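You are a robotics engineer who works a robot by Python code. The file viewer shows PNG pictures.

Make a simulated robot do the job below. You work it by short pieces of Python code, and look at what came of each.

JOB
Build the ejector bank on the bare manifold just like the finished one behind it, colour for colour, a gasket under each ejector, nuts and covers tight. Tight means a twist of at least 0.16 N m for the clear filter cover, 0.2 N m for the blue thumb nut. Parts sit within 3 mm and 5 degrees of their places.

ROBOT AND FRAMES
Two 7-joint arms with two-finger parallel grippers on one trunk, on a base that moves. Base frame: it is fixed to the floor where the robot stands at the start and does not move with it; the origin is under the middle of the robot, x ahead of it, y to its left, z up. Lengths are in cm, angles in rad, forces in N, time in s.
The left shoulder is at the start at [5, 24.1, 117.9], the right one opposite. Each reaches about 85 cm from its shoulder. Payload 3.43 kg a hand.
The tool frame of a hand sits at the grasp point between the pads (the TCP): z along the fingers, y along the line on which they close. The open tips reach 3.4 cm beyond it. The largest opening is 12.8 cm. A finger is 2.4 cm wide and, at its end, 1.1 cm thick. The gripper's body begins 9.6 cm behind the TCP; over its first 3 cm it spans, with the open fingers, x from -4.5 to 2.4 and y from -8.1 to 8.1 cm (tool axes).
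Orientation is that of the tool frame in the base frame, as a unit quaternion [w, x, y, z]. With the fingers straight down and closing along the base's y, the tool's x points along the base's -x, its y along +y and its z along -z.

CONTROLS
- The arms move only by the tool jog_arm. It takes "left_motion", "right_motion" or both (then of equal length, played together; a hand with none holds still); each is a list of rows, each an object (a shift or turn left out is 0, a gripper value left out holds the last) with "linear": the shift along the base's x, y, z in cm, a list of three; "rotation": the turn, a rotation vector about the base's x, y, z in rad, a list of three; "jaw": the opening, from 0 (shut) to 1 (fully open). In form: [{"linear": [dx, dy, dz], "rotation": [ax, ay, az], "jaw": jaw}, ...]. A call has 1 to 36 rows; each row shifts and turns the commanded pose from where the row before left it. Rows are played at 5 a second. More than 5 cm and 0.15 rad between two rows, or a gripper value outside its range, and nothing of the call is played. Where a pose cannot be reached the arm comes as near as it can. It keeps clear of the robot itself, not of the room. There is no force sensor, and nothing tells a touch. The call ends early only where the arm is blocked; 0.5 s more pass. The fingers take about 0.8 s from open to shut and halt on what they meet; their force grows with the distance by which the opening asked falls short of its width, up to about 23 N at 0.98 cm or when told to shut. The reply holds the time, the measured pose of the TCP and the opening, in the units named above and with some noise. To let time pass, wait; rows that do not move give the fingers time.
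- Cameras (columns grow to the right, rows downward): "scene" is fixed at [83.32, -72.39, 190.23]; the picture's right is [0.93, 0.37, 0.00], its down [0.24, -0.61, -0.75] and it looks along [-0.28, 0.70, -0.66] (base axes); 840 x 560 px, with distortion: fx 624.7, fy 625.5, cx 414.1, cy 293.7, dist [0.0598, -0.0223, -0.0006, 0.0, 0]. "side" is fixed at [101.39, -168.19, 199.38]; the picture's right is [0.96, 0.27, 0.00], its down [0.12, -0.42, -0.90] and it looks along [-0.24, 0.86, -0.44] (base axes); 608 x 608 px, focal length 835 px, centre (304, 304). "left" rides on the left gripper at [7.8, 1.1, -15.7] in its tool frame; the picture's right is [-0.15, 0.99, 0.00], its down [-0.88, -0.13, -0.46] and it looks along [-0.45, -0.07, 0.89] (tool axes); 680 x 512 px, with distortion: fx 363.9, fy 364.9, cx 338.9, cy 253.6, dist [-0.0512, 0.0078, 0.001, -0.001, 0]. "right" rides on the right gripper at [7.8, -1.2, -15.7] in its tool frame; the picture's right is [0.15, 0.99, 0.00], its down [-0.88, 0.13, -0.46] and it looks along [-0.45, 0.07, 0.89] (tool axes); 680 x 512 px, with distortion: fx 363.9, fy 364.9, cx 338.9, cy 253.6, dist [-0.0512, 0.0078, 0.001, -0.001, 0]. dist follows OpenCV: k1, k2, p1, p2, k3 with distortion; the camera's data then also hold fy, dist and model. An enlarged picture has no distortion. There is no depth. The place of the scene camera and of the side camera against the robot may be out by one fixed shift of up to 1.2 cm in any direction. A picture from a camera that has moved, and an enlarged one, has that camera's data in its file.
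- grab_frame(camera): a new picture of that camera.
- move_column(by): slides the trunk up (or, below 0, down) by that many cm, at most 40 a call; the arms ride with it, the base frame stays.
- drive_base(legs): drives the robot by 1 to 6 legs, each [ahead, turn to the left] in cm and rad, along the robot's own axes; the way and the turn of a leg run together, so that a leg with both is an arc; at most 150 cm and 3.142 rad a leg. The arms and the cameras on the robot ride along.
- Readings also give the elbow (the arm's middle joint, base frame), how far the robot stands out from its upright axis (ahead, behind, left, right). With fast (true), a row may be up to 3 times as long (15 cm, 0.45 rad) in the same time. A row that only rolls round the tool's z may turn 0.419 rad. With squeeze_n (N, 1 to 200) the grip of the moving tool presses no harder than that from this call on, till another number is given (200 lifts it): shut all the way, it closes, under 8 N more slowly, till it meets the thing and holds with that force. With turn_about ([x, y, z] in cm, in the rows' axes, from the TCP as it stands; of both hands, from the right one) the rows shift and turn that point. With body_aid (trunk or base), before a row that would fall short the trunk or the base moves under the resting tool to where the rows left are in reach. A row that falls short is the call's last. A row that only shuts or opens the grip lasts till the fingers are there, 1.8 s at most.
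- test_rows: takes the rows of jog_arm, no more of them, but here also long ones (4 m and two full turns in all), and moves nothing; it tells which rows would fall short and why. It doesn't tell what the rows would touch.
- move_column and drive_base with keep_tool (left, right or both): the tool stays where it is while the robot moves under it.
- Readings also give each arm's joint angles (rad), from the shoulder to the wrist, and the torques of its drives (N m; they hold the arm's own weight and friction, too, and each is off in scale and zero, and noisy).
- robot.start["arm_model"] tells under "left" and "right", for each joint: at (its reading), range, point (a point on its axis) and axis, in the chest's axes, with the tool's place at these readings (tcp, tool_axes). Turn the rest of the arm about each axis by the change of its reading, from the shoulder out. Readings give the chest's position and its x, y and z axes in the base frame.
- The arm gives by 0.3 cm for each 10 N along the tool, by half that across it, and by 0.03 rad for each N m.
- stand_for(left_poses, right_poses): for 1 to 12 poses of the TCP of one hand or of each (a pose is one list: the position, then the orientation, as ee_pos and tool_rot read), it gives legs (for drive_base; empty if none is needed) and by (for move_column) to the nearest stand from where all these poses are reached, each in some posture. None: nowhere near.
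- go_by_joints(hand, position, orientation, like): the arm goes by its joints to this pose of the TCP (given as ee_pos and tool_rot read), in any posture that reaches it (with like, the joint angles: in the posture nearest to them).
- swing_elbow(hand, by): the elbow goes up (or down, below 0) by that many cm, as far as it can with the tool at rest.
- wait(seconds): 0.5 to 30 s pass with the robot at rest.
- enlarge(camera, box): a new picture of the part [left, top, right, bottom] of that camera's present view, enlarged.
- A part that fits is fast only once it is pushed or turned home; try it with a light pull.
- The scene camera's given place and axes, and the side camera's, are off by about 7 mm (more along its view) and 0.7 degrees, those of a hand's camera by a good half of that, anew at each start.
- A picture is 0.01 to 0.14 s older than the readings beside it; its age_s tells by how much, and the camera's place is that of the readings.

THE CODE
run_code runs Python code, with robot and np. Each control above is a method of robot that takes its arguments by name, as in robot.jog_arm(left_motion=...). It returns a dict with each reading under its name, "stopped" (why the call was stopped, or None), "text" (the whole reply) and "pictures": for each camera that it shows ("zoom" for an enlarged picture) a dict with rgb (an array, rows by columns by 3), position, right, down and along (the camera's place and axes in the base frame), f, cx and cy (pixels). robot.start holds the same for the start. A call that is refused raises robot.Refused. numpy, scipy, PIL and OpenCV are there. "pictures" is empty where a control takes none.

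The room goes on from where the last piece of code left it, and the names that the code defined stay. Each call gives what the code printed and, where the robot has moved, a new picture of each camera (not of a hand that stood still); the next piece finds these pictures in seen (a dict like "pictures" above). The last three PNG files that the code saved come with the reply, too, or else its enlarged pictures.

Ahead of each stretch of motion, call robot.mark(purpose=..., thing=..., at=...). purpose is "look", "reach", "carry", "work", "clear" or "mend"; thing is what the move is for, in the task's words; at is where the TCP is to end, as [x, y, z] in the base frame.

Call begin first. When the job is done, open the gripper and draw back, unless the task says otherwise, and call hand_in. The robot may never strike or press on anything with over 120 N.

Request:
begin()

```text
The code runs in /workdir/runs/start0.
clock: 0.0
left_ee_pos: [22.14, 29.84, 122.63]
left_tool_rot: [0.0, 0.0, 1.0, 0.0]
left_width: 12.8
left_joint angles: [0.194, 2.101, 0.684, 2.105, -0.602, 1.915, -2.279]
left_joint torques: [2.35, 5.62, 3.76, -5.34, -0.01, -0.05, -0.04]
left_elbow: [3.3, 50.24, 134.61]
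right_ee_pos: [30.33, 0.11, 115.26]
right_tool_rot: [0.0, 0.0, 1.0, 0.0]
right_width: 12.8
right_joint angles: [1.812, 0.141, -1.101, 1.803, -1.194, 1.986, -1.342]
right_joint torques: [9.97, 1.48, 5.58, -0.26, 0.09, 0.0, 0.17]
right_elbow: [34.74, -26.97, 125.99]
trunk travel left (down, up): [-35.0, 5.1]
robot x, y, heading: [0.13, 0.41, -0.001]
stands out: [41.0, 28.0, 57.6, 32.8]
chest position: [0.03, -0.01, 117.87]
chest axes: [[1.0, 0.0, 0.0], [0.0, 1.0, 0.0], [0.0, 0.0, 1.0]]
at 0 s; pictures: scene, right, left, side
```

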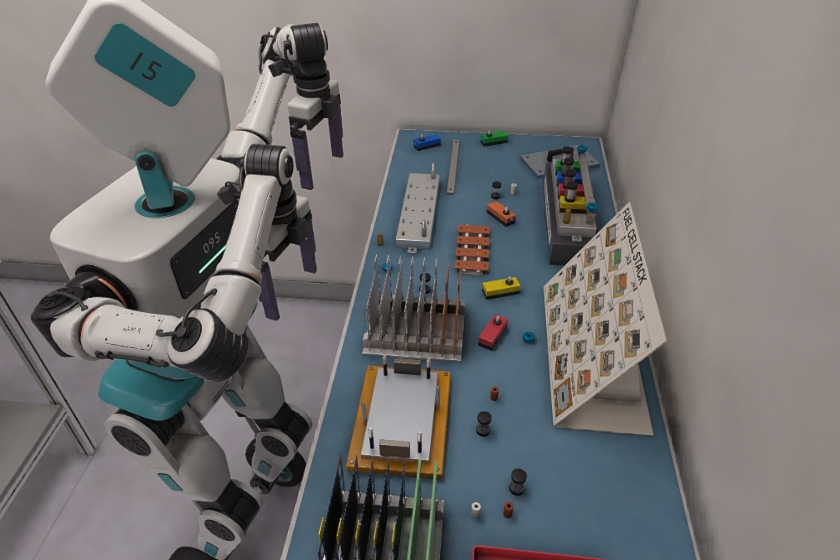

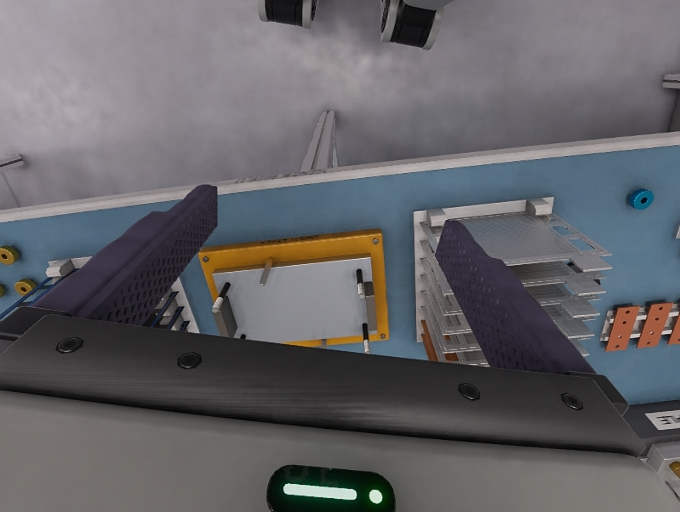

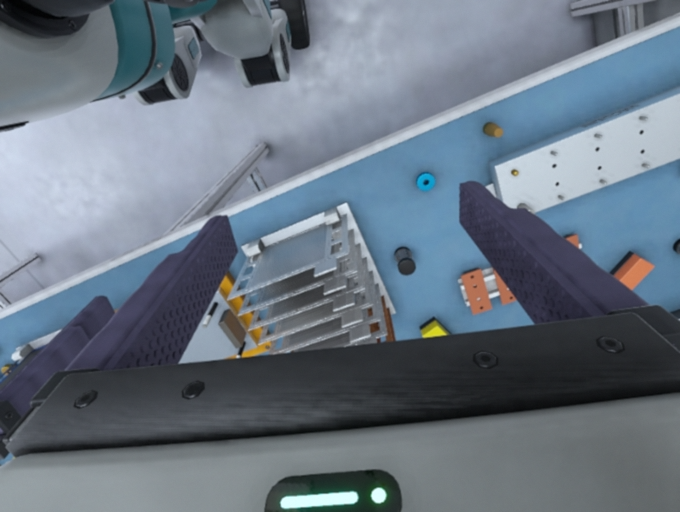

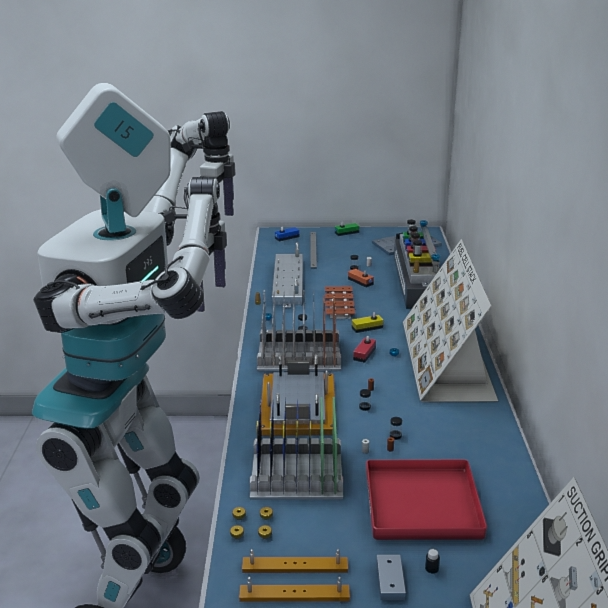

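```python
import json
print(robot.start.keys())
print(robot.start['arm_model'])
from PIL import Image
def save(name,p):
    Image.fromarray(np.asarray(p['rgb']).astype(np.uint8)).save(name)
r=robot.enlarge(camera='scene',box=[370,110,630,290]); print(r['text']); save('a.png',r['pictures']['zoom'])
print({k:v for k,v in r['pictures']['zoom'].items() if k!='rgb'}, r['pictures']['zoom']['rgb'].shape)
r=robot.enlarge(camera='scene',box=[510,130,630,270]); save('b.png',r['pictures']['zoom'])
r=robot.enlarge(camera='side',box=[240,200,460,370]); save('c.png',r['pictures']['zoom'])
```

```text
dict_keys(['stopped', 'text', 'clock', 'left_ee_pos', 'left_tool_rot', 'left_width', 'left_joint angles', 'left_joint torques', 'left_elbow', 'right_ee_pos', 'right_tool_rot', 'right_width', 'right_joint angles', 'right_joint torques', 'right_elbow', 'trunk travel left (down, up)', 'robot x, y, heading', 'stands out', 'chest position', 'chest axes', 'pictures', 'arm_model'])
{'left': {'at': [0.19408, 2.10068, 0.68469, 2.10522, -0.60284, 1.91428, -2.27992], 'range': [[-1.15192, 2.96706], [-0.40143, 2.56563], [-2.56563, 2.56563], [0.03491, 2.51327], [-2.86234, 2.86234], [-2.00713, 2.00713], [-3.00197, 3.00197]], 'point': [[5.0, 17.68, 0.0], [5.0, 24.12, 0.0], [4.09, 32.14, 4.61], [3.29, 50.23, 16.74], [9.67, 44.53, 21.53], [22.18, 29.95, 28.4], [22.18, 29.95, 22.9]], 'axis': [[0.0, -1.0, 0.0], [0.9812, 0.0, 0.1929], [0.0975, -0.8629, -0.4959], [0.7495, 0.3915, -0.5339], [-0.6131, 0.7146, -0.3368], [0.7589, 0.6512, 0.0], [-0.0001, 0.0001, 1.0]], 'slides': [False, False, False, False, False, False, False], 'tcp': [22.18, 29.95, 4.8], 'tool_axes': [[-1.0, -0.0001, -0.0001], [-0.0001, 1.0, -0.0001], [0.0001, -0.0001, -1.0]]}, 'right': {'at': [1.81095, 0.14067, -1.10043, 1.80258, -1.19363, 1.98566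, -1.34181], 'range': [[-1.15192, 2.96706], [-0.40143, 2.56563], [-2.56563, 2.56563], [0.03491, 2.51327], [-2.86234, 2.86234], [-2.00713, 2.00713], [-3.00197, 3.00197]], 'point': [[5.0, -17.67, 0.0], [5.0, -24.11, 0.0], [13.94, -25.42, 2.19], [34.84, -26.69, 8.24], [34.72, -18.01, 12.78], [30.49, 0.18, 21.01], [30.49, 0.18, 15.51]], 'axis': [[0.0, -1.0, 0.0], [0.2378, 0.0, -0.9713], [0.9617, -0.1401, 0.2354], [-0.2736, -0.4487, 0.8508], [-0.2078, 0.8912, 0.4032], [-0.9739, -0.227, -0.0001], [0.0, 0.0001, -1.0]], 'slides': [False, False, False, False, False, False, False], 'tcp': [30.49, 0.18, -2.59], 'tool_axes': [[-1.0, 0.0, 0.0], [0.0, 1.0, 0.0001], [0.0, 0.0001, -1.0]]}}
3.16 times; it has an f, cx and cy of its own
{'position': array([ 83.32, -72.39, 190.23]), 'right': array([0.9302, 0.367 , 0.    ]), 'down': array([ 0.2425, -0.6147, -0.7505]), 'along': array([-0.2754,  0.6982, -0.6608]), 'f': 1971.4, 'cx': 151.1, 'cy': 575.6, 'age_s': 0.048} (564, 840, 3)
at 0 s; pictures: a.png, b.png, c.png
```

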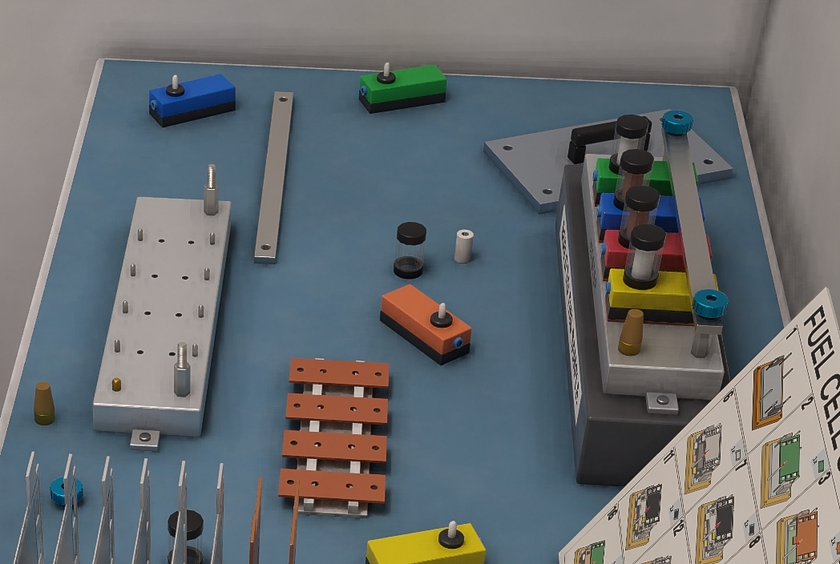

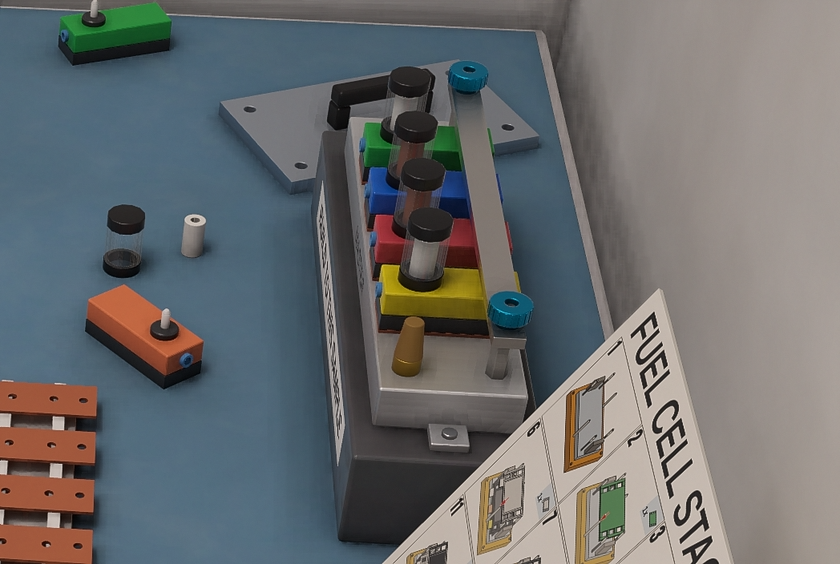

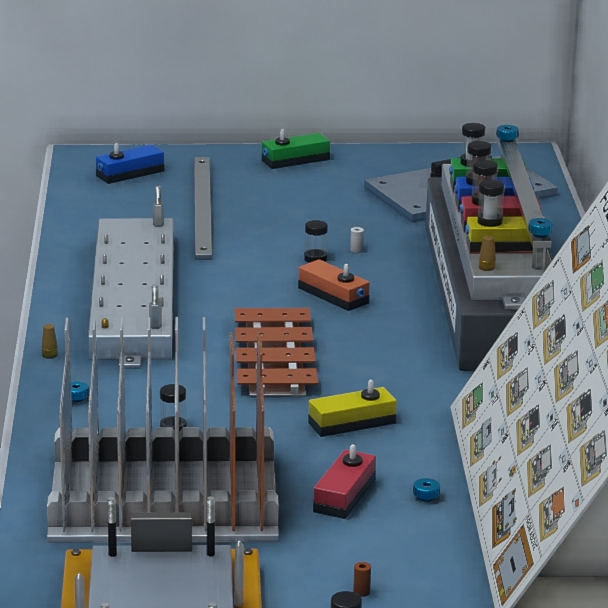

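```python
r=robot.enlarge(camera='scene',box=[535,135,615,235]); save('a.png',r['pictures']['zoom'])
r=robot.enlarge(camera='scene',box=[430,270,580,540]); save('b.png',r['pictures']['zoom'])
r=robot.enlarge(camera='side',box=[385,205,455,295]); save('c.png',r['pictures']['zoom'])
```

```text
at 0 s; pictures: a.png, b.png, c.png
```

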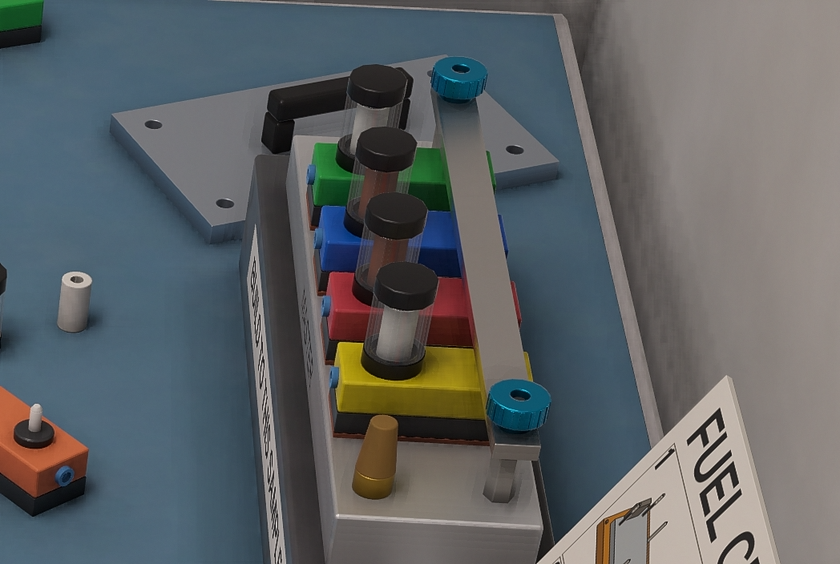

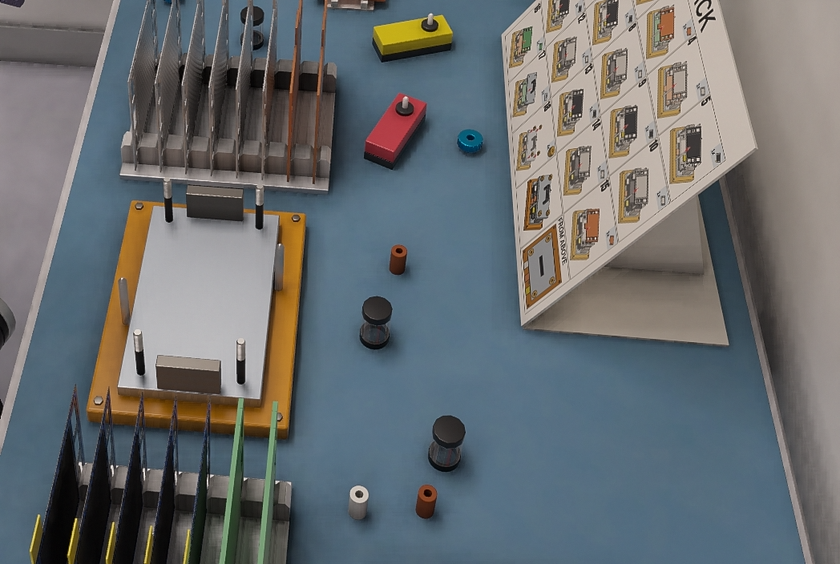

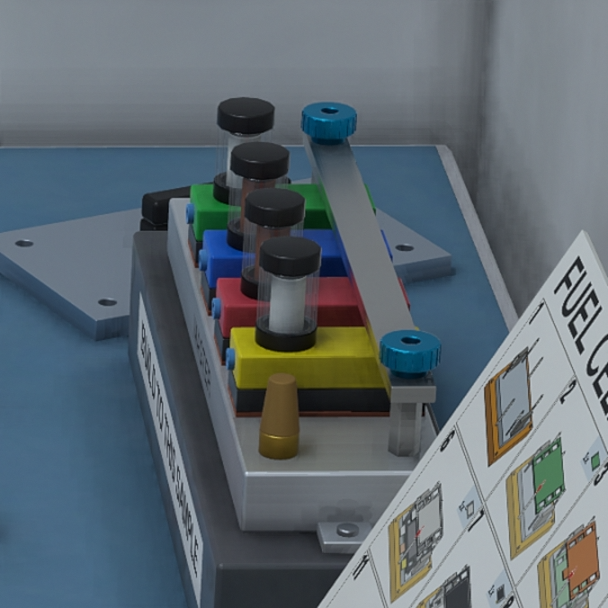

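```python
r=robot.enlarge(camera='scene',box=[370,150,470,280]); save('a.png',r['pictures']['zoom'])
r=robot.enlarge(camera='scene',box=[440,170,540,300]); save('b.png',r['pictures']['zoom'])
r=robot.enlarge(camera='side',box=[330,330,450,470]); save('c.png',r['pictures']['zoom'])
```

```text
at 0 s; pictures: a.png, b.png, c.png
```

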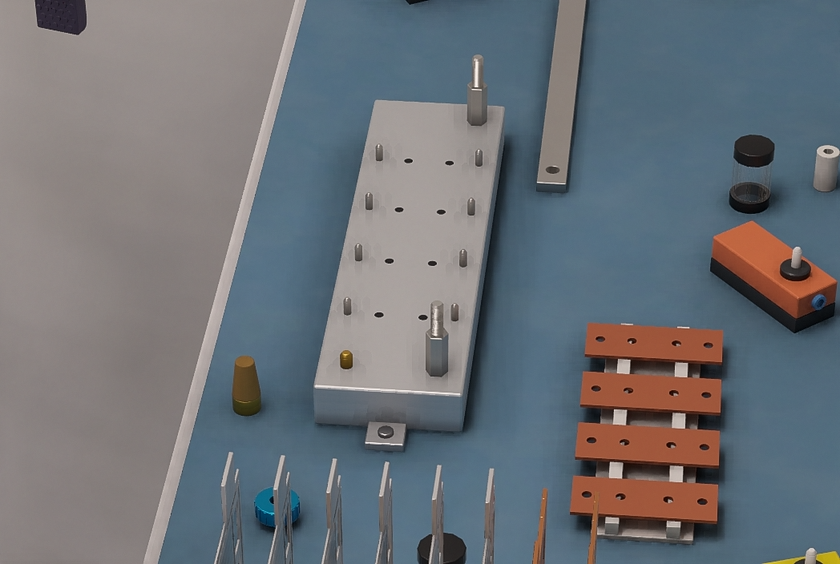

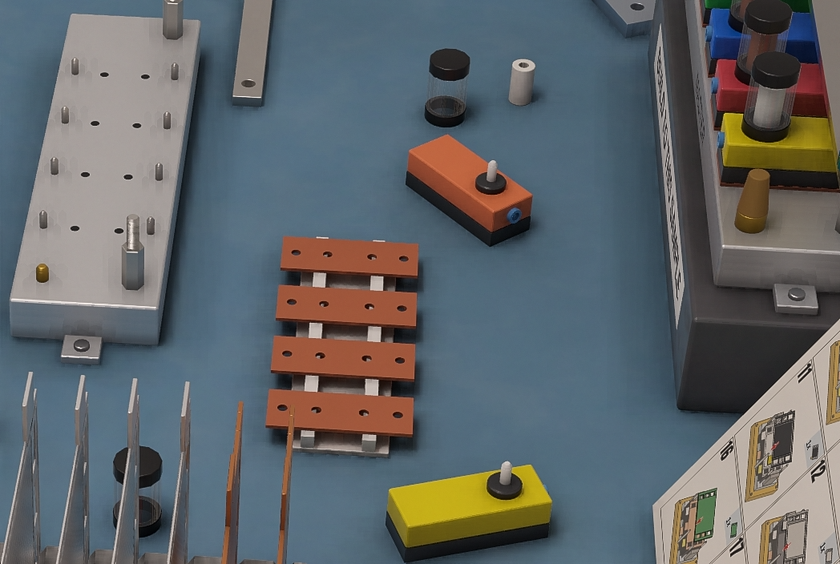

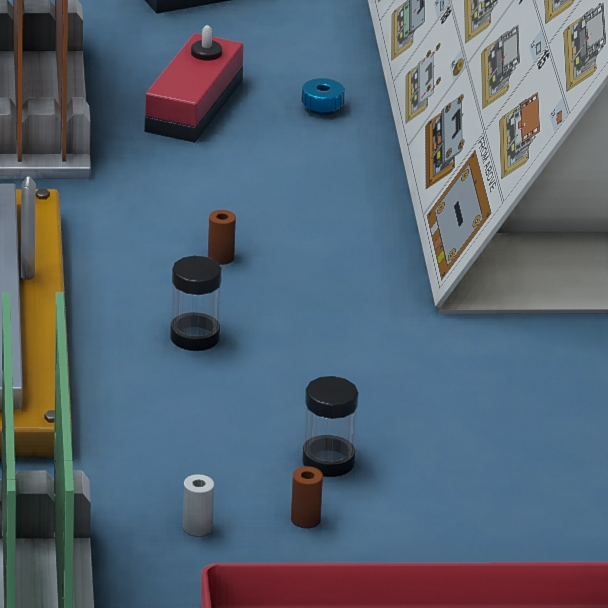

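```python
import cv2
from scipy.spatial.transform import Rotation as Rot
np.set_printoptions(precision=3,suppress=True,linewidth=150)
S0=robot.start['pictures']
for k,p in S0.items(): print(k,{a:b for a,b in p.items() if a!='rgb'})
def camK(p):
    return np.array([[p['f'],0,p['cx']],[0,p.get('fy',p['f']),p['cy']],[0,0,1.]])
def camR(p): return np.array([p['right'],p['down'],p['along']],float)
def ray(p,uv):
    d=p.get('dist',None)
    uv=np.array(uv,float).reshape(1,1,2)
    n=cv2.undistortPoints(uv,camK(p),None if d is None else np.array(d,float)).ravel()
    v=camR(p).T@np.array([n[0],n[1],1]); return np.array(p['position'],float),v/np.linalg.norm(v)
def proj(p,X):
    X=np.atleast_2d(np.array(X,float)); Xc=(X-np.array(p['position']))@camR(p).T
    d=p.get('dist',None)
    uv,_=cv2.projectPoints(Xc,np.zeros(3),np.zeros(3),camK(p),None if d is None else np.array(d,float))
    return uv.reshape(-1,2)
def onz(p,uv,z):
    o,v=ray(p,uv); return o+v*(z-o[2])/v[2]
def tri(obs):
    A=np.zeros((3,3));b=np.zeros(3);rs=[]
    for p,uv in obs:
        o,v=ray(p,uv);M=np.eye(3)-np.outer(v,v);A+=M;b+=M@o;rs.append((o,M))
    X=np.linalg.solve(A,b); return X,[float(np.linalg.norm(M@(X-o))) for o,M in rs]
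zs=robot.enlarge(camera='scene',box=[370,110,630,290])['pictures']['zoom']
zd=robot.enlarge(camera='side',box=[240,200,460,370])['pictures']['zoom']
pts={'blue stem':((175,76),(116,144)),'green stem':((387,64),(282,130)),'orange stem':((442,304),(346,265)),'yellow stem':((452,522),(370,380)),
'stud far':((212,165),(158,186)),'stud near':((181,344),(155,286)),'silencer top':((43,384),(49,325)),'nipple':((116,379),(105,319)),
'white top':((465,233),(357,230)),'cover top':((411,229),(316,226)),'barhole near':((266,247),(203,249)),'barhole far':((284,99),(202,161)),
'table corner':((101,59),(49,145)),'table corner2':((737,87),(556,143)),'s nut far':((677,118),(508,129)),'s nut near':((710,298),(540,223))}
for k,(a,b) in pts.items():
    X,e=tri([(zs,a),(zd,b)]);print(k,X,np.round(e,2))
```

```text
scene {'position': array([ 83.32, -72.39, 190.23]), 'right': array([0.93 , 0.367, 0.   ]), 'down': array([ 0.242, -0.615, -0.75 ]), 'along': array([-0.275,  0.698, -0.661]), 'f': 624.7, 'cx': 414.1, 'cy': 293.7, 'fy': 625.5, 'dist': array([ 0.06 , -0.022, -0.001,  0.   ,  0.   ]), 'model': 'radial', 'age_s': 0.048}
right {'position': array([ 22.61,  -1.03, 131.04]), 'right': array([-0.146,  0.989,  0.001]), 'down': array([0.881, 0.13 , 0.455]), 'along': array([ 0.45 ,  0.067, -0.891]), 'f': 363.9, 'cx': 338.9, 'cy': 253.6, 'fy': 364.9, 'dist': array([-0.051,  0.008,  0.001, -0.001,  0.   ]), 'model': 'radial', 'age_s': 0.019}
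left {'position': array([ 14.46,  31.06, 138.39]), 'right': array([0.146, 0.989, 0.001]), 'down': array([ 0.881, -0.13 ,  0.455]), 'along': array([ 0.45 , -0.066, -0.891]), 'f': 363.9, 'cx': 338.9, 'cy': 253.6, 'fy': 364.9, 'dist': array([-0.051,  0.008,  0.001, -0.001,  0.   ]), 'model': 'radial', 'age_s': 0.023}
side {'position': array([ 101.39, -168.19,  199.38]), 'right': array([0.963, 0.269, 0.   ]), 'down': array([ 0.118, -0.424, -0.898]), 'along': array([-0.241,  0.865, -0.441]), 'f': 835.2, 'cx': 304.0, 'cy': 304.0, 'age_s': 0.037}
blue stem [ 11.903 118.285  85.351] [0.96 0.96]
green stem [ 31.996 134.168  83.396] [0.68 0.68]
orange stem [51.712 84.577 85.738] [0.55 0.55]
yellow stem [61.304 51.449 87.426] [0.47 0.47]
stud far [25.032 94.075 89.756] [0.79 0.79]
stud near [33.826 62.203 90.755] [0.77 0.77]
silencer top [22.712 57.026 86.874] [0.81 0.81]
nipple [28.415 60.213 86.85 ] [0.78 0.78]
white top [ 49.453 102.929  82.578] [0.53 0.53]
cover top [44.857 98.581 84.436] [0.61 0.61]
barhole near [31.053 94.087 81.631] [0.71 0.71]
barhole far [ 22.106 126.737  80.537] [0.78 0.78]
table corner [ -1.142 127.734  80.494] [1.01 1.01]
table corner2 [ 69.191 157.382  76.55 ] [0.01 0.01]
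s nut far [ 67.267 111.152  95.186] [0.29 0.29]
s nut near [75.816 77.138 96.917] [0.21 0.21]
at 0 s; pictures: 011_zoom.png, 012_zoom.png
```

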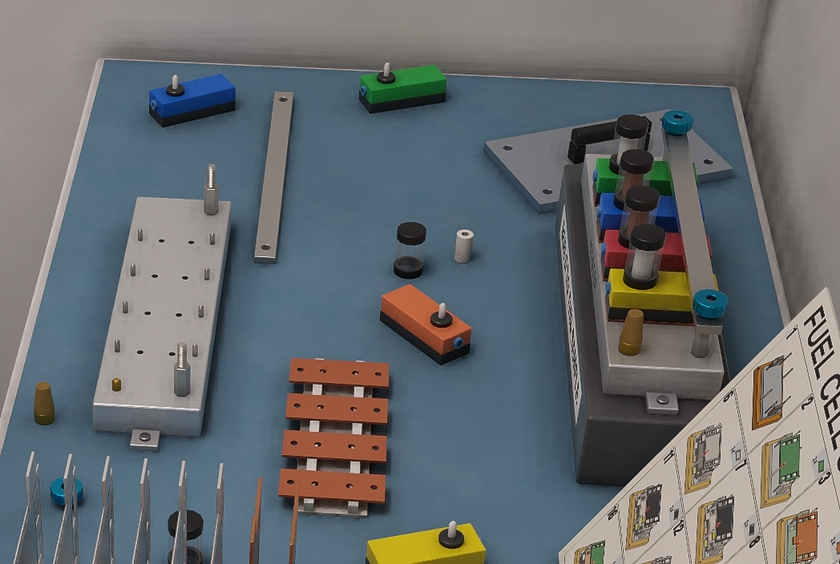

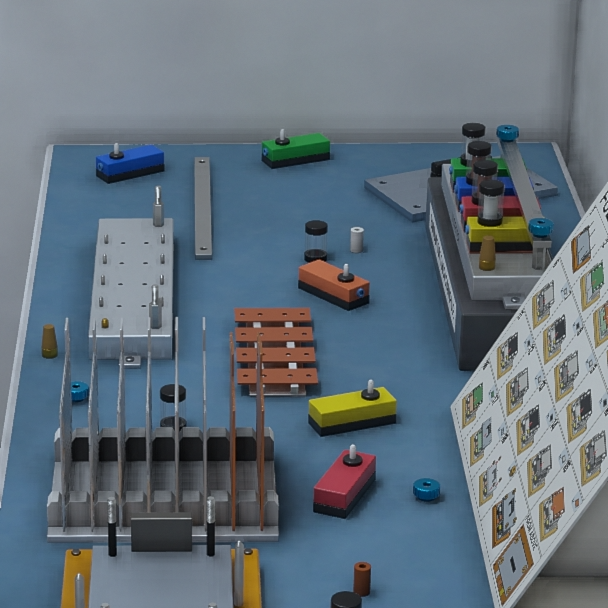

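```python
zl=robot.enlarge(camera='left',box=[380,90,680,340])['pictures']['zoom']; save('a.png',zl)
zr=robot.enlarge(camera='right',box=[400,140,680,380])['pictures']['zoom']; save('b.png',zr)
zr2=robot.enlarge(camera='right',box=[170,190,430,380])['pictures']['zoom']; save('c.png',zr2)
for z in (zl,zr,zr2): print({a:b for a,b in z.items() if a!='rgb'},z['rgb'].shape)
```

```text
{'position': array([ 14.46,  31.06, 138.39]), 'right': array([0.146, 0.989, 0.001]), 'down': array([ 0.881, -0.13 ,  0.455]), 'along': array([ 0.45 , -0.066, -0.891]), 'f': 710.9, 'cx': -40.4, 'cy': 337.4, 'age_s': 0.023} (513, 680, 3)
{'position': array([ 22.61,  -1.03, 131.04]), 'right': array([-0.146,  0.989,  0.001]), 'down': array([0.881, 0.13 , 0.455]), 'along': array([ 0.45 ,  0.067, -0.891]), 'f': 742.5, 'cx': -72.5, 'cy': 243.8, 'age_s': 0.019} (513, 680, 3)
{'position': array([ 22.61,  -1.03, 131.04]), 'right': array([-0.146,  0.989,  0.001]), 'down': array([0.881, 0.13 , 0.455]), 'along': array([ 0.45 ,  0.067, -0.891]), 'f': 939.7, 'cx': 442.3, 'cy': 174.4, 'age_s': 0.019} (513, 680, 3)
at 0 s; pictures: a.png, b.png, c.png
```

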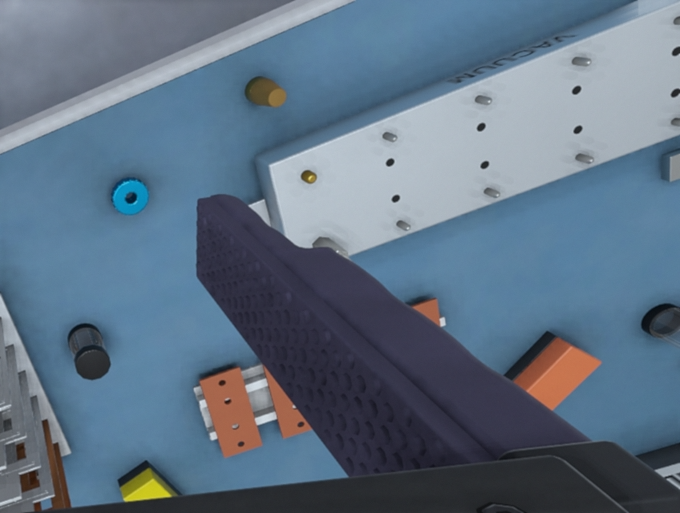

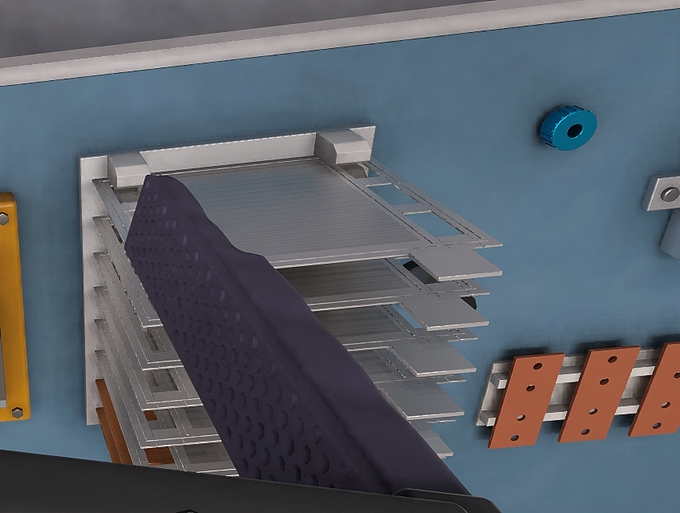

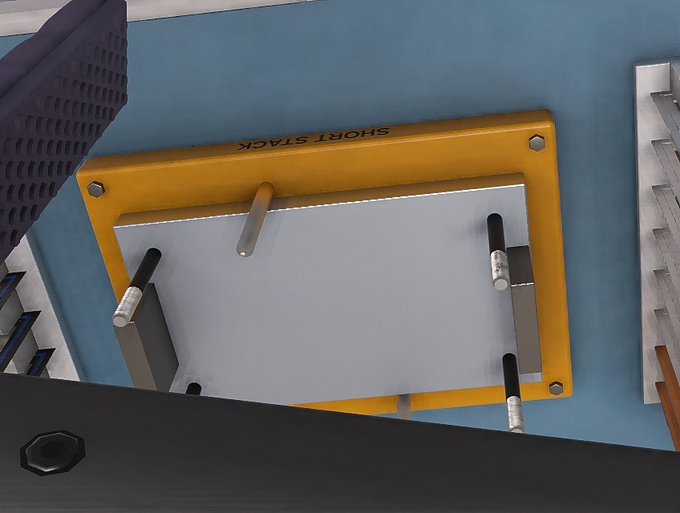

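```python
zs1=robot.enlarge(camera='scene',box=[370,150,470,280])['pictures']['zoom']
zs2=robot.enlarge(camera='scene',box=[440,170,540,300])['pictures']['zoom']
zs3=robot.enlarge(camera='scene',box=[340,340,470,490])['pictures']['zoom']; save('a.png',zs3)
zd1=robot.enlarge(camera='side',box=[250,235,365,345])['pictures']['zoom']; save('b.png',zd1)
zd3=robot.enlarge(camera='side',box=[245,345,360,455])['pictures']['zoom']; save('c.png',zd3)
```

```text
at 0 s; pictures: a.png, b.png, c.png
```

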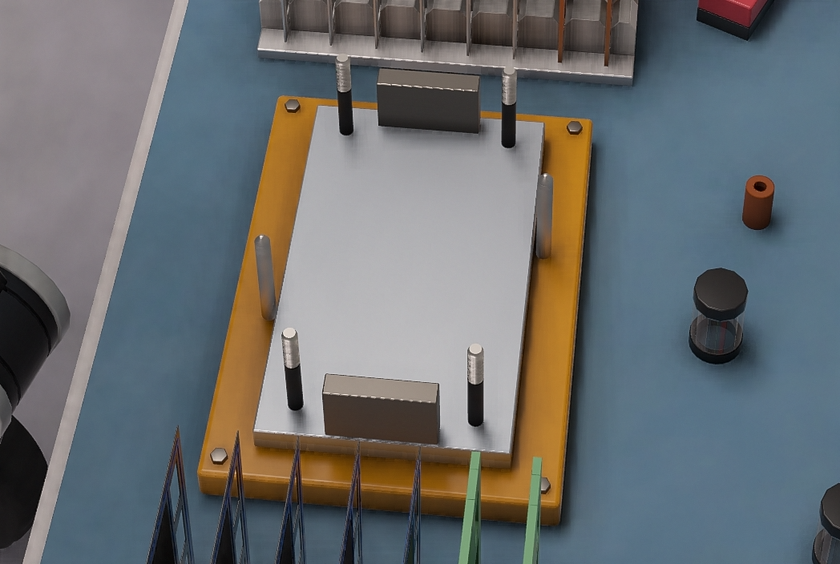

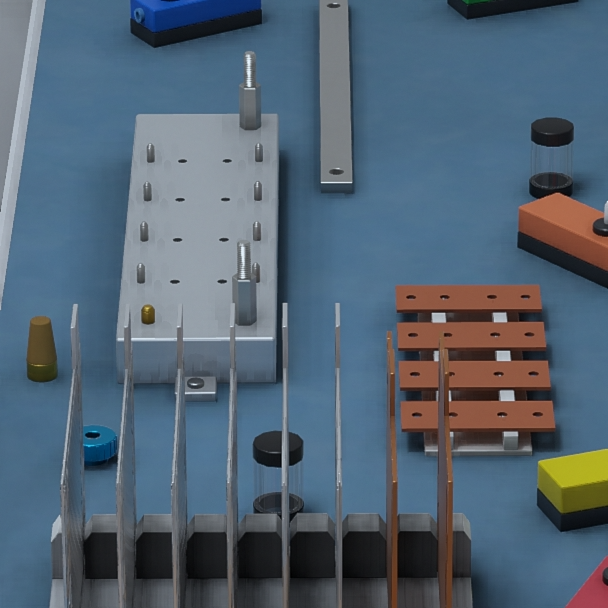

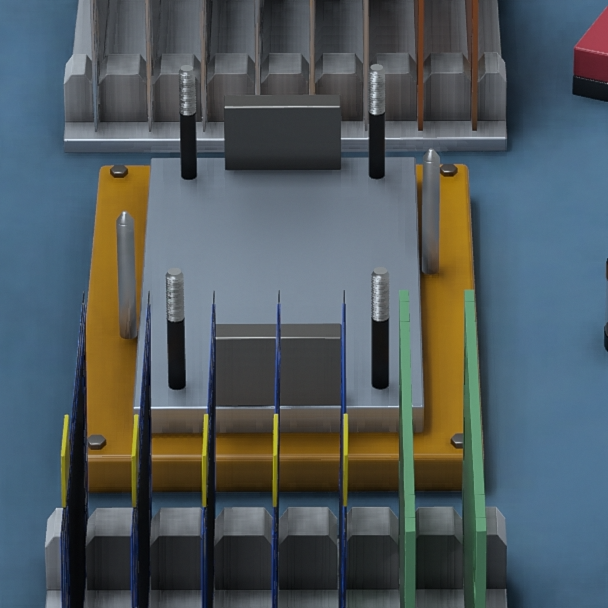

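```python
from scipy.optimize import least_squares
OBS={}
def add(n,*o): OBS.setdefault(n,[]).extend(o)
add('bA',('scene',zs3,(292,105)),('side',zd3,(119,171)),('right',zr2,(537,143)))
add('bB',('scene',zs3,(574,127)),('side',zd3,(449,169)),('right',zr2,(556,388)))
add('bC',('scene',zs3,(218,455)),('side',zd3,(97,441)),('right',zr2,(95,188)))
add('sA',('scene',zs3,(343,58)),('side',zd3,(186,67)),('right',zr2,(501,285)))
add('sC',('scene',zs3,(289,333)),('side',zd3,(174,272)),('right',zr2,(120,321)))
hs=[(379,314),(423,317),(389,261),(432,263),(399,209),(441,212),(408,161),(449,163)]
hd=[(174,281),(222,281),(177,240),(224,240),(180,199),(226,199),(182,161),(227,161)]
hl=[(390,162),(396,198),(481,127),(485,164),(576,90),(578,129),(676,51),(675,93)]
for i in range(8): add('h%d'%i,('scene',zs1,hs[i]),('side',zd1,hd[i]),('left',zl,hl[i]))
add('nutA',('left',zl,(131,198)),('right',zr,(575,131)),('side',zd1,(93,435)))
add('tab',('scene',zs1,(386,431)),('side',zd1,(195,383)),('right',zr,(670,194)))
for i,(a,b,c,d) in enumerate(zip([(282,408),(317,410),(364,412),(398,414)],[(417,414),(452,414),(502,414),(538,414)],[(222,383),(227,401),(236,427),(241,444)],[(538,366),(531,388),(521,418),(514,438)])):
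    add('g0%d'%i,('scene',zs2,a),('side',zd1,b),('left',zl,c),('right',zr,d))
for i,(a,b,d) in enumerate(zip([(287,353),(321,356),(367,358),(401,360)],[(415,373),(449,373),(498,373),(533,373)],[(611,360),(604,381),(592,411),(585,431)])):
    add('g1%d'%i,('scene',zs2,a),('side',zd1,b),('right',zr,d))
add('sil',('left',zl,(277,97)),('scene',zs1,(246,359)),('side',zd1,(40,319)))
add('covA',('left',zl,(93,363)),('scene',zs2,(137,460)),('side',zd1,(277,440)))
for k,(a,b) in pts.items():
    if k not in('silencer top','nipple','table corner2'): add(k,('scene',zs,a),('side',zd,b))
def corr(p,x):
    # x: shift (cm) and turn (rad) in the camera's own axes
    q=dict(p);R=camR(p); q['position']=np.array(p['position'])+R.T@x[:3]
    R2=Rot.from_rotvec(x[3:]).as_matrix().T@R
    q['right'],q['down'],q['along']=R2; return q
cams=['scene','side','left','right']
names=list(OBS)
X0=np.array([tri([(p,uv) for c,p,uv in OBS[n]])[0] for n in names])
sig={'scene':[.7,.7,1.,.008,.008,.008],'side':[.7,.7,1.,.008,.008,.008],'left':[.25,.25,.35,.004,.004,.004],'right':[.25,.25,.35,.004,.004,.004]}
def res(v):
    C={c:v[6*i:6*i+6] for i,c in enumerate(cams)}; X=v[24:].reshape(-1,3); r=[]
    for n,x in zip(names,X):
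        for c,p,uv in OBS[n]: r+=list((proj(corr(p,C[c]),x)[0]-uv)/0.8)
    for c in cams: r+=list(C[c]/sig[c])
    for grp in (['h%d'%i for i in range(8)],['bA','bB','bC'],['g%d%d'%(j,i) for j in (0,1) for i in range(4)],['blue stem','green stem','orange stem','yellow stem'],['stud far','stud near'],['barhole near','barhole far'],['covA','cover top'],['s nut far','s nut near']):
        z=np.array([X[names.index(n),2] for n in grp]); r+=list((z-z.mean())/0.02)
    return np.array(r)
s=least_squares(res,np.r_[np.zeros(24),X0.ravel()])
print(s.cost,len(s.fun))
CC={c:s.x[6*i:6*i+6] for i,c in enumerate(cams)}
for c in cams: print(c,np.round(CC[c],4))
PT=dict(zip(names,s.x[24:].reshape(-1,3)))
for n in names: print(n,PT[n])
```

```text
28.620676118780047 265
scene [ 0.072  0.519  0.131 -0.011 -0.001  0.005]
side [-0.616  0.569 -0.187  0.001 -0.     0.007]
left [-0.017  0.128  0.036 -0.005 -0.003 -0.004]
right [ 0.138 -0.018 -0.179 -0.003  0.005 -0.002]
bA [41.934  7.112 87.952]
bB [57.409 11.356 87.949]
bC [ 47.956 -15.131  87.948]
sA [46.001  5.538 95.192]
sC [ 50.679 -11.762  95.088]
h0 [30.592 58.808 88.756]
h1 [33.313 59.555 88.752]
h2 [29.03  64.586 88.751]
h3 [31.732 65.36  88.747]
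h4 [27.461 70.414 88.758]
h5 [30.171 71.176 88.75 ]
h6 [25.866 76.198 88.753]
h7 [28.596 76.941 88.753]
nutA [31.088 41.195 87.207]
tab [34.299 50.518 86.425]
g00 [48.056 48.154 87.292]
g01 [49.997 48.675 87.291]
g02 [52.72  49.439 87.294]
g03 [54.662 49.951 87.292]
g10 [46.714 53.173 87.301]
g11 [48.624 53.729 87.291]
g12 [51.341 54.45  87.295]
g13 [53.285 55.017 87.289]
sil [24.969 50.565 89.388]
covA [42.903 37.24  90.299]
blue stem [ 16.65  104.042  90.371]
green stem [ 36.658 114.521  90.371]
orange stem [53.862 73.046 90.37 ]
yellow stem [62.375 44.354 90.371]
stud far [28.463 82.808 93.818]
stud near [36.085 54.45  93.817]
white top [52.068 88.85  88.065]
cover top [47.907 84.053 90.295]
barhole near [34.337 82.131 86.449]
barhole far [ 26.698 110.448  86.45 ]
table corner [  4.146 113.574  85.46 ]
s nut far [ 69.068  94.343 100.803]
s nut near [ 76.661  66.232 100.803]
at 0 s; pictures: none, as the robot has not moved
```

```python
import time
def sc(p): return corr(p,CC['scene'])
def sd(p): return corr(p,CC['side'])
d=(PT['h6']+PT['h7']-PT['h0']-PT['h1']); TH=np.arctan2(-d[0],d[1]); print('TH',TH,np.degrees(TH))
U=np.array([np.cos(TH),np.sin(TH),0]);V=np.array([-np.sin(TH),np.cos(TH),0]);Z=np.array([0,0,1.])
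B=np.array([U,V,Z])
def uv_(X): return B@np.array(X)
def xy_(u): return B.T@np.array(u,float)
for n in names: print(n,uv_(PT[n]))
zs4=robot.enlarge(camera='scene',box=[430,270,580,540])['pictures']['zoom']
zd4=robot.enlarge(camera='side',box=[330,330,450,470])['pictures']['zoom']
for n,a,b in [('red stem',(405,96),(207,27)),('nutB',(470,136),(324,87)),('brown1',(399,249),(222,216)),('covB',(377,307),(197,269)),('covC',(449,427),(332,389)),('white2',(359,493),(198,483)),('brown2',(427,492),(307,474))]:
    X,e=tri([(sc(zs4),a),(sd(zd4),b)]); PT[n]=X; print(n,X,uv_(X),np.round(e,2))
r=robot.enlarge(camera='side',box=[0,330,330,608]); save('a.png',r['pictures']['zoom'])
r=robot.enlarge(camera='scene',box=[400,115,540,200]); save('b.png',r['pictures']['zoom']); zs5=r['pictures']['zoom']
r=robot.enlarge(camera='scene',box=[460,265,560,360]); save('c.png',r['pictures']['zoom']); zs6=r['pictures']['zoom']
```

```text
TH 0.26516345888331355 15.192747075104604
bA [42.333 -4.126 87.952]
bB [58.378 -4.085 87.949]
bC [ 42.314 -27.17   87.948]
sA [45.845 -6.711 95.192]
sC [ 45.826 -24.632  95.088]
h0 [44.935 48.735 88.756]
h1 [47.756 48.744 88.752]
h2 [44.941 54.721 88.751]
h3 [47.752 54.76  88.747]
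h4 [44.955 60.756 88.758]
h5 [47.769 60.781 88.75 ]
h6 [44.93  66.756 88.753]
h7 [47.76  66.758 88.753]
nutA [40.797 31.608 87.207]
tab [46.34  39.764 86.425]
g00 [58.996 33.877 87.292]
g01 [61.006 33.871 87.291]
g02 [63.833 33.895 87.294]
g03 [65.842 33.88  87.292]
g10 [59.016 39.073 87.301]
g11 [61.005 39.109 87.291]
g12 [63.816 39.092 87.295]
g13 [65.84  39.13  87.289]
sil [37.347 42.254 89.388]
covA [51.163 24.695 90.299]
blue stem [43.334 96.042 90.371]
green stem [ 65.389 100.912  90.371]
orange stem [71.123 56.377 90.37 ]
yellow stem [71.819 26.457 90.371]
stud far [49.169 72.455 93.818]
stud near [49.093 43.091 93.817]
white top [73.533 72.1   88.065]
cover top [68.26  68.561 90.295]
barhole near [54.661 70.262 86.449]
barhole far [54.71  99.591 86.45 ]
table corner [ 33.765 108.518  85.46 ]
s nut far [ 91.378  72.946 100.803]
s nut near [ 91.339  43.827 100.803]
red stem [63.36  30.385 90.033] [69.108 12.719 90.033] [0.05 0.05]
nutB [71.019 30.042 86.968] [76.41  10.381 86.968] [0.05 0.05]
brown1 [68.295 10.993 88.271] [68.789 -7.29  88.271] [0. 0.]
covB [68.57   2.114 90.066] [ 66.727 -15.93   90.066] [0.02 0.02]
covC [77.939 -7.876 90.151] [ 73.151 -28.026  90.151] [0.01 0.01]
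white2 [ 72.349 -15.565  88.371] [ 65.741 -33.982  88.371] [0.02 0.02]
brown2 [ 77.661 -13.473  88.472] [ 71.416 -33.354  88.472] [0. 0.]
at 0 s; pictures: a.png, b.png, c.png
```

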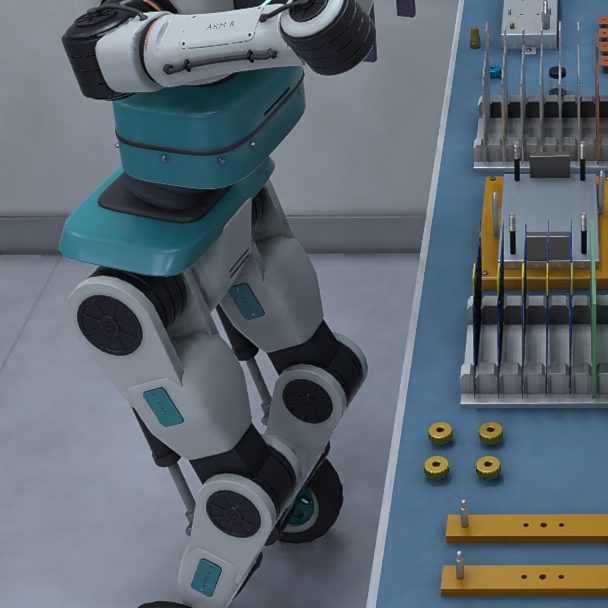

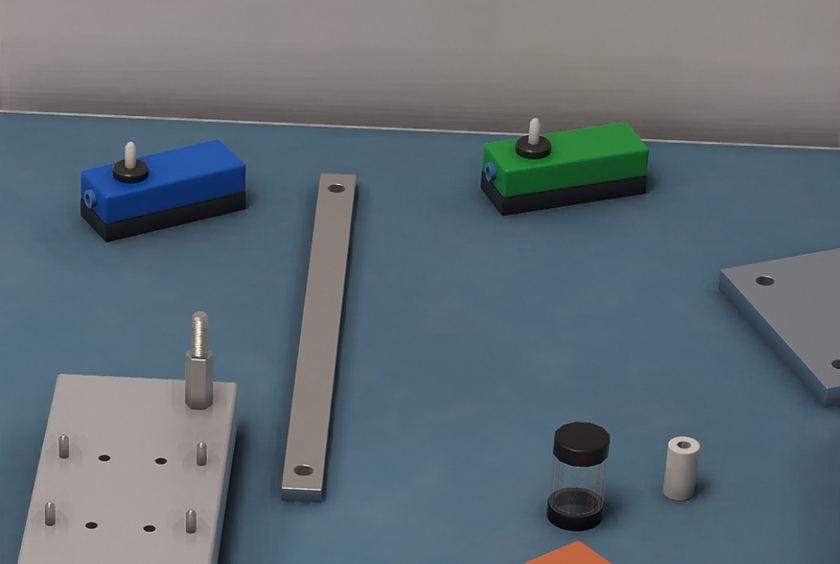

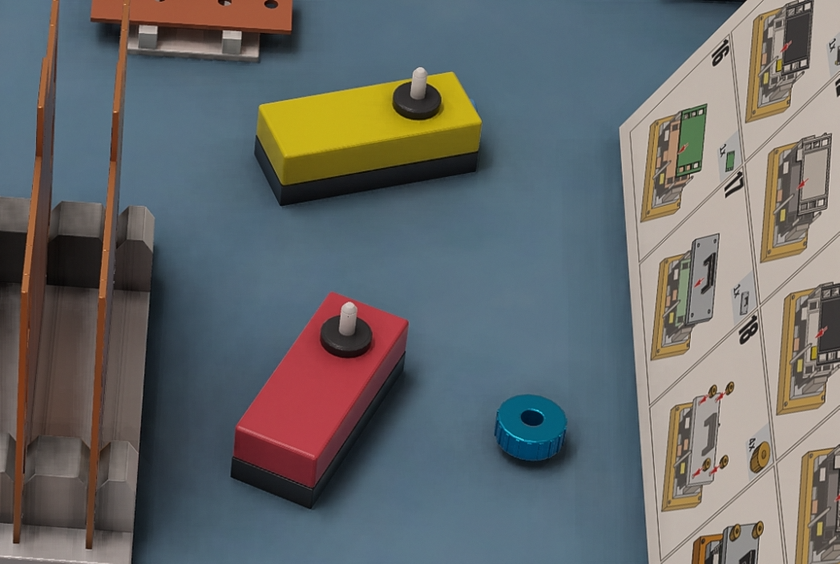

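```python
def zof(p,uv,xy):
    o,v=ray(p,uv); t=((np.array(xy[:2])-o[:2])@v[:2])/(v[:2]@v[:2]); return (o+t*v)[2]
def P(p,uv,z): return uv_(onz(p,uv,z))
a=onz(sc(zs1),(314,386),88.75); print('man corner',uv_(a),zof(sc(zs1),(315,421),a))
a=onz(sc(zs1),(465,394),88.75); print('man corner',uv_(a),zof(sc(zs1),(462,430),a))
print(P(sc(zs1),(374,100),88.75),P(sc(zs1),(505,106),88.75))
a=onz(sc(zs5),(282,487),86.45); print('bar',uv_(a),zof(sc(zs5),(282,499),a),P(sc(zs5),(322,488),86.45),P(sc(zs5),(320,173),86.45),P(sc(zs5),(356,175),86.45))
ZT=85.75
for n,p,cs in [('yellow',zs6,[(255,152),(281,204),(476,171)]),('red',zs6,[(231,476),(311,506),(404,369)]),('blue',zs5,[(81,217),(107,240),(245,208)]),('green',zs5,[(481,189),(503,214),(646,192)])]:
    c=[P(sc(p),x,ZT) for x in cs]; print(n,c,np.linalg.norm(c[1]-c[0]),np.linalg.norm(c[2]-c[1]),np.degrees(np.arctan2(*(c[2]-c[1])[1::-1])),(c[0]+c[2])/2)
a=onz(sc(zs6),(281,204),ZT); print('ej h',zof(sc(zs6),(282,185),a),zof(sc(zs6),(284,155),a))
print('stem',P(sc(zs6),(419,68),90.37),P(sc(zs6),(348,303),90.37))
a=onz(sc(zs6),(419,68),90.37);print([zof(sc(zs6),x,a) for x in [(417,97),(416,104)]])
# gaskets
for c in [(267,389),(415,397),(413,437),(265,428),(281,236),(419,243),(418,277),(279,270)]: print(P(sc(zs2),c,87.29))
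print('rails',[P(sc(zs2),c,87.1) for c in [(301,432),(314,432),(363,435),(376,436)]])
for c in [(292,252),(327,254),(372,257),(404,259),(291,302),(324,304),(370,306),(403,309)]: print('gh',P(sc(zs2),c,87.29))
# pins
for top,bot in [((347,297),(347,312)),((455,304),(455,319)),((379,144),(379,158)),((479,149),(479,163)),((346,350),(346,364)),((437,302),(437,371)),((478,55),(477,121))]:
    a=onz(sc(zs1),bot,88.75); print('pin',uv_(a),zof(sc(zs1),top,a))
# sign and rack
for n,a,b in [('sign top far',(629,202),(461,240)),('sign top near',(666,342),(492,304)),('sign bot far',(543,286),(403,320)),('sign bot near',(554,423),(420,398)),('plate top 1',(377,255),(264,292)),('plate top6',(439,258),(313,292))]:
    X,e=tri([(sc(S0['scene']),a),(sd(S0['side']),b)]); print(n,uv_(X),np.round(e,2))
print('rack',[P(sc(S0['scene']),c,ZT) for c in [(361,354),(462,361)]])
X,e=tri([(sc(zs1),(231,453)),(sd(zd1),(75,305)),(corr(zl,CC['left']),(0,0))][:2]); print(uv_(X),e)
X,e=tri([(corr(zr,CC['right']),(503,273)),(sc(zs1),(231,453))]); print(uv_(X),e)
```

```text
man corner [41.818 40.854 88.75 ] 86.04162260621042
man corner [51.109 40.986 88.75 ] 85.96496593798358
[41.723 74.394 88.75 ] [50.968 74.516 88.75 ]
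bar [53.694 68.657 86.45 ] 85.74391272855429 [55.691 68.766 86.45 ] [ 53.616 101.141  86.45 ] [ 55.649 101.11   86.45 ]
yellow [array([65.451, 25.859, 85.75 ]), array([66.607, 22.727, 85.75 ]), array([74.657, 25.605, 85.75 ])] 3.3388046202111177 8.549138701157863 19.67771777973127 [70.054 25.732 85.75 ]
red [array([65.038,  7.066, 85.75 ]), array([68.107,  5.815, 85.75 ]), array([71.637, 13.561, 85.75 ])] 3.3144584059714512 8.512567878378041 65.50366922117266 [68.337 10.314 85.75 ]
blue [array([40.594, 96.081, 85.75 ]), array([42.303, 93.666, 85.75 ]), array([49.629, 98.005, 85.75 ])] 2.958774583257578 8.513699105097063 30.635725364492153 [45.111 97.043 85.75 ]
green [array([ 62.712, 101.492,  85.75 ]), array([64.017, 98.753, 85.75 ]), array([ 71.964, 102.064,  85.75 ])] 3.0339124419260326 8.608618446556159 22.62007927980631 [ 67.338 101.778  85.75 ]
ej h 86.8061598319923 88.45652575015875
stem [71.85  26.529 90.37 ] [69.061 12.252 90.37 ]
[np.float64(88.80336853167198), np.float64(88.41858176401409)]
[57.992 35.519 87.29 ]
[66.816 35.658 87.29 ]
[66.77  31.914 87.29 ]
[58.091 31.856 87.29 ]
[57.962 51.215 87.29 ]
[66.775 51.343 87.29 ]
[66.777 47.689 87.29 ]
[58.039 47.544 87.29 ]
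rails [array([60.215, 31.933, 87.1  ]), array([60.976, 32.011, 87.1  ]), array([63.854, 32.028, 87.1  ]), array([64.616, 32.014, 87.1  ])]
gh [58.755 49.55  87.29 ]
gh [60.98 49.56 87.29]
gh [63.835 49.526 87.29 ]
gh [65.859 49.516 87.29 ]
gh [58.968 44.28  87.29 ]
gh [61.019 44.282 87.29 ]
gh [63.868 44.365 87.29 ]
gh [65.912 44.265 87.29 ]
pin [42.9   48.786 88.75 ] 89.90606187453164
pin [49.791 48.722 88.75 ] 89.90459386855993
pin [42.913 66.93  88.75 ] 89.86217202860202
pin [49.772 66.987 88.75 ] 89.86041699491368
pin [43.501 43.296 88.75 ] 89.82026249075373
pin [49.182 43.146 88.75 ] 93.9331744284249
pin [49.18  72.345 88.75 ] 93.95914946924313
sign top far [ 95.806  29.2   111.673] [0.01 0.01]
sign top near [ 95.374 -15.074 113.303] [0.21 0.21]
sign bot far [80.332 26.915 87.681] [0.08 0.08]
sign bot near [ 80.591 -13.594  86.784] [0.08 0.08]
plate top 1 [ 40.703  18.593 100.814] [0.02 0.02]
plate top6 [54.507 20.141 99.943] [0.3 0.3]
rack [array([38.972,  1.631, 85.75 ]), array([61.65 ,  1.875, 85.75 ])]
[ 40.852  17.403 101.917] [0.0034860477212261963, 0.0034860477212201478]
[ 40.869  17.339 101.992] [0.017887627440284794, 0.017887627440295387]
at 0 s; pictures: none, as the robot has not moved
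```

```python
s_=sc(S0['scene']); d_=sd(S0['side']); r_=corr(S0['right'],CC['right']); l_=corr(S0['left'],CC['left'])
print('cart foot',P(s_,(92,452),0),'wall',P(s_,(340,301),0),P(s_,(20,279),0),P(d_,(200,416),0),P(d_,(10,416),0))
print('table feet',P(r_,(328,112),0),P(r_,(20,158),0),P(r_,(667,80),0),P(l_,(265,147),0),P(l_,(572,8),0),P(l_,(40,257),0))
print('edge',P(r_,(10,210),85.75),P(r_,(670,133),85.75),P(l_,(670,16),85.75))
print('wheels',onz(r_,(260,15),10),onz(r_,(316,15),10),onz(r_,(382,30),10),onz(r_,(438,35),10))
for n,a,b in [('hip front right',(163,418),(105,427)),('hip back right',(100,392),(33,411)),('knee R',(222,525),(127,556)),('knee L',(270,445),(168,494))]:
    X,e=tri([(s_,a),(d_,b)]); print(n,X,e)
AM=robot.start['arm_model']['right']
def fk(q,M=AM,full=False):
    R=np.eye(3);t=np.zeros(3);pts_=[];ax=[]
    for i in range(7):
        a=np.array(M['axis'][i],float);a/=np.linalg.norm(a);p=np.array(M['point'][i])
        pts_.append(R@p+t);ax.append(R@a)
        Ri=Rot.from_rotvec(a*(q[i]-M['at'][i])).as_matrix()
        t=R@(p-Ri@p)+t;R=R@Ri
    x=R@np.array(M['tcp'])+t; T=R@np.array(M['tool_axes']).T
    return (x,T,np.array(pts_),np.array(ax)) if full else (x,T)
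for e in [0.035,0.2,0.4,0.6,0.8,2.0,2.3,2.51]:
    q=np.array(AM['at']);q[3]=e;x,T,pp,ax=fk(q,full=True);print(e,np.linalg.norm(pp[5]-pp[1]))
def toolq(psi):
    # fingers down, camera side (tool x) toward psi, measured in bench axes
    a=psi+TH;x=np.array([np.cos(a),np.sin(a),0]);z=np.array([0,0,-1.]);R=np.array([x,np.cross(z,x),z]).T
    return R
def quat(R):
    q=Rot.from_matrix(R).as_quat();return [float(q[3]),*map(float,q[:3])]
def pose(u,v,z,psi): return [*map(float,xy_([u,v,z])),*quat(toolq(psi))]
print(robot.stand_for(right_poses=[pose(62.4,33.9,90.4,np.pi),pose(46.35,48.75,93,np.pi),pose(46.35,66.75,93,np.pi),pose(68.3,10.3,90.4,1.14),pose(70,25.7,90.4,.34)]))
```

```text
cart foot [-65.449  23.643   0.   ] wall [  5.548 109.462   0.   ] [-142.948  109.149    0.   ] [  6.467 108.776   0.   ] [-74.741 109.252   0.   ]
table feet [ 34.395 -11.442   0.   ] [  35.591 -125.982    0.   ] [ 35.386 104.854   0.   ] [ 35.56  -10.308   0.   ] [ 34.985 103.48    0.   ] [  36.33  -125.438    0.   ]
edge [ 32.823 -53.062  85.75 ] [32.592 33.996 85.75 ] [32.64  67.404 85.75 ]
wheels [ 11.846 -24.764  10.   ] [ 9.533 -8.959 10.   ] [10.345 10.383 10.   ] [ 8.944 26.802 10.   ]
hip front right [  6.341 -16.929  82.367] [1.3283479896043784, 1.328347989604346]
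hip back right [-13.36  -15.243  81.6  ] [0.22380817821583945, 0.22380817821583046]
knee R [  8.627 -16.326  39.905] [0.07057307183185917, 0.07057307183184004]
knee L [10.203  6.273 43.811] [0.6483245340485004, 0.6483245340485022]
0.035 61.06008821221045
0.2 61.094294941276765
0.4 60.578930721648234
0.6 59.45844946981297
0.8 57.744056389123315
2.0 36.33570801342581
2.3 28.585250704454555
2.51 22.76906301704563
{'stopped': None, 'text': 'legs: [[0.0, -1.571], [-52.5, 0.0], [0.0, 2.094]]\nby: 0.0', 'legs': [[0.0, -1.571], [-52.5, 0.0], [0.0, 2.094]], 'by': 0.0, 'pictures': {}}
at 0 s; pictures: scene, side
```

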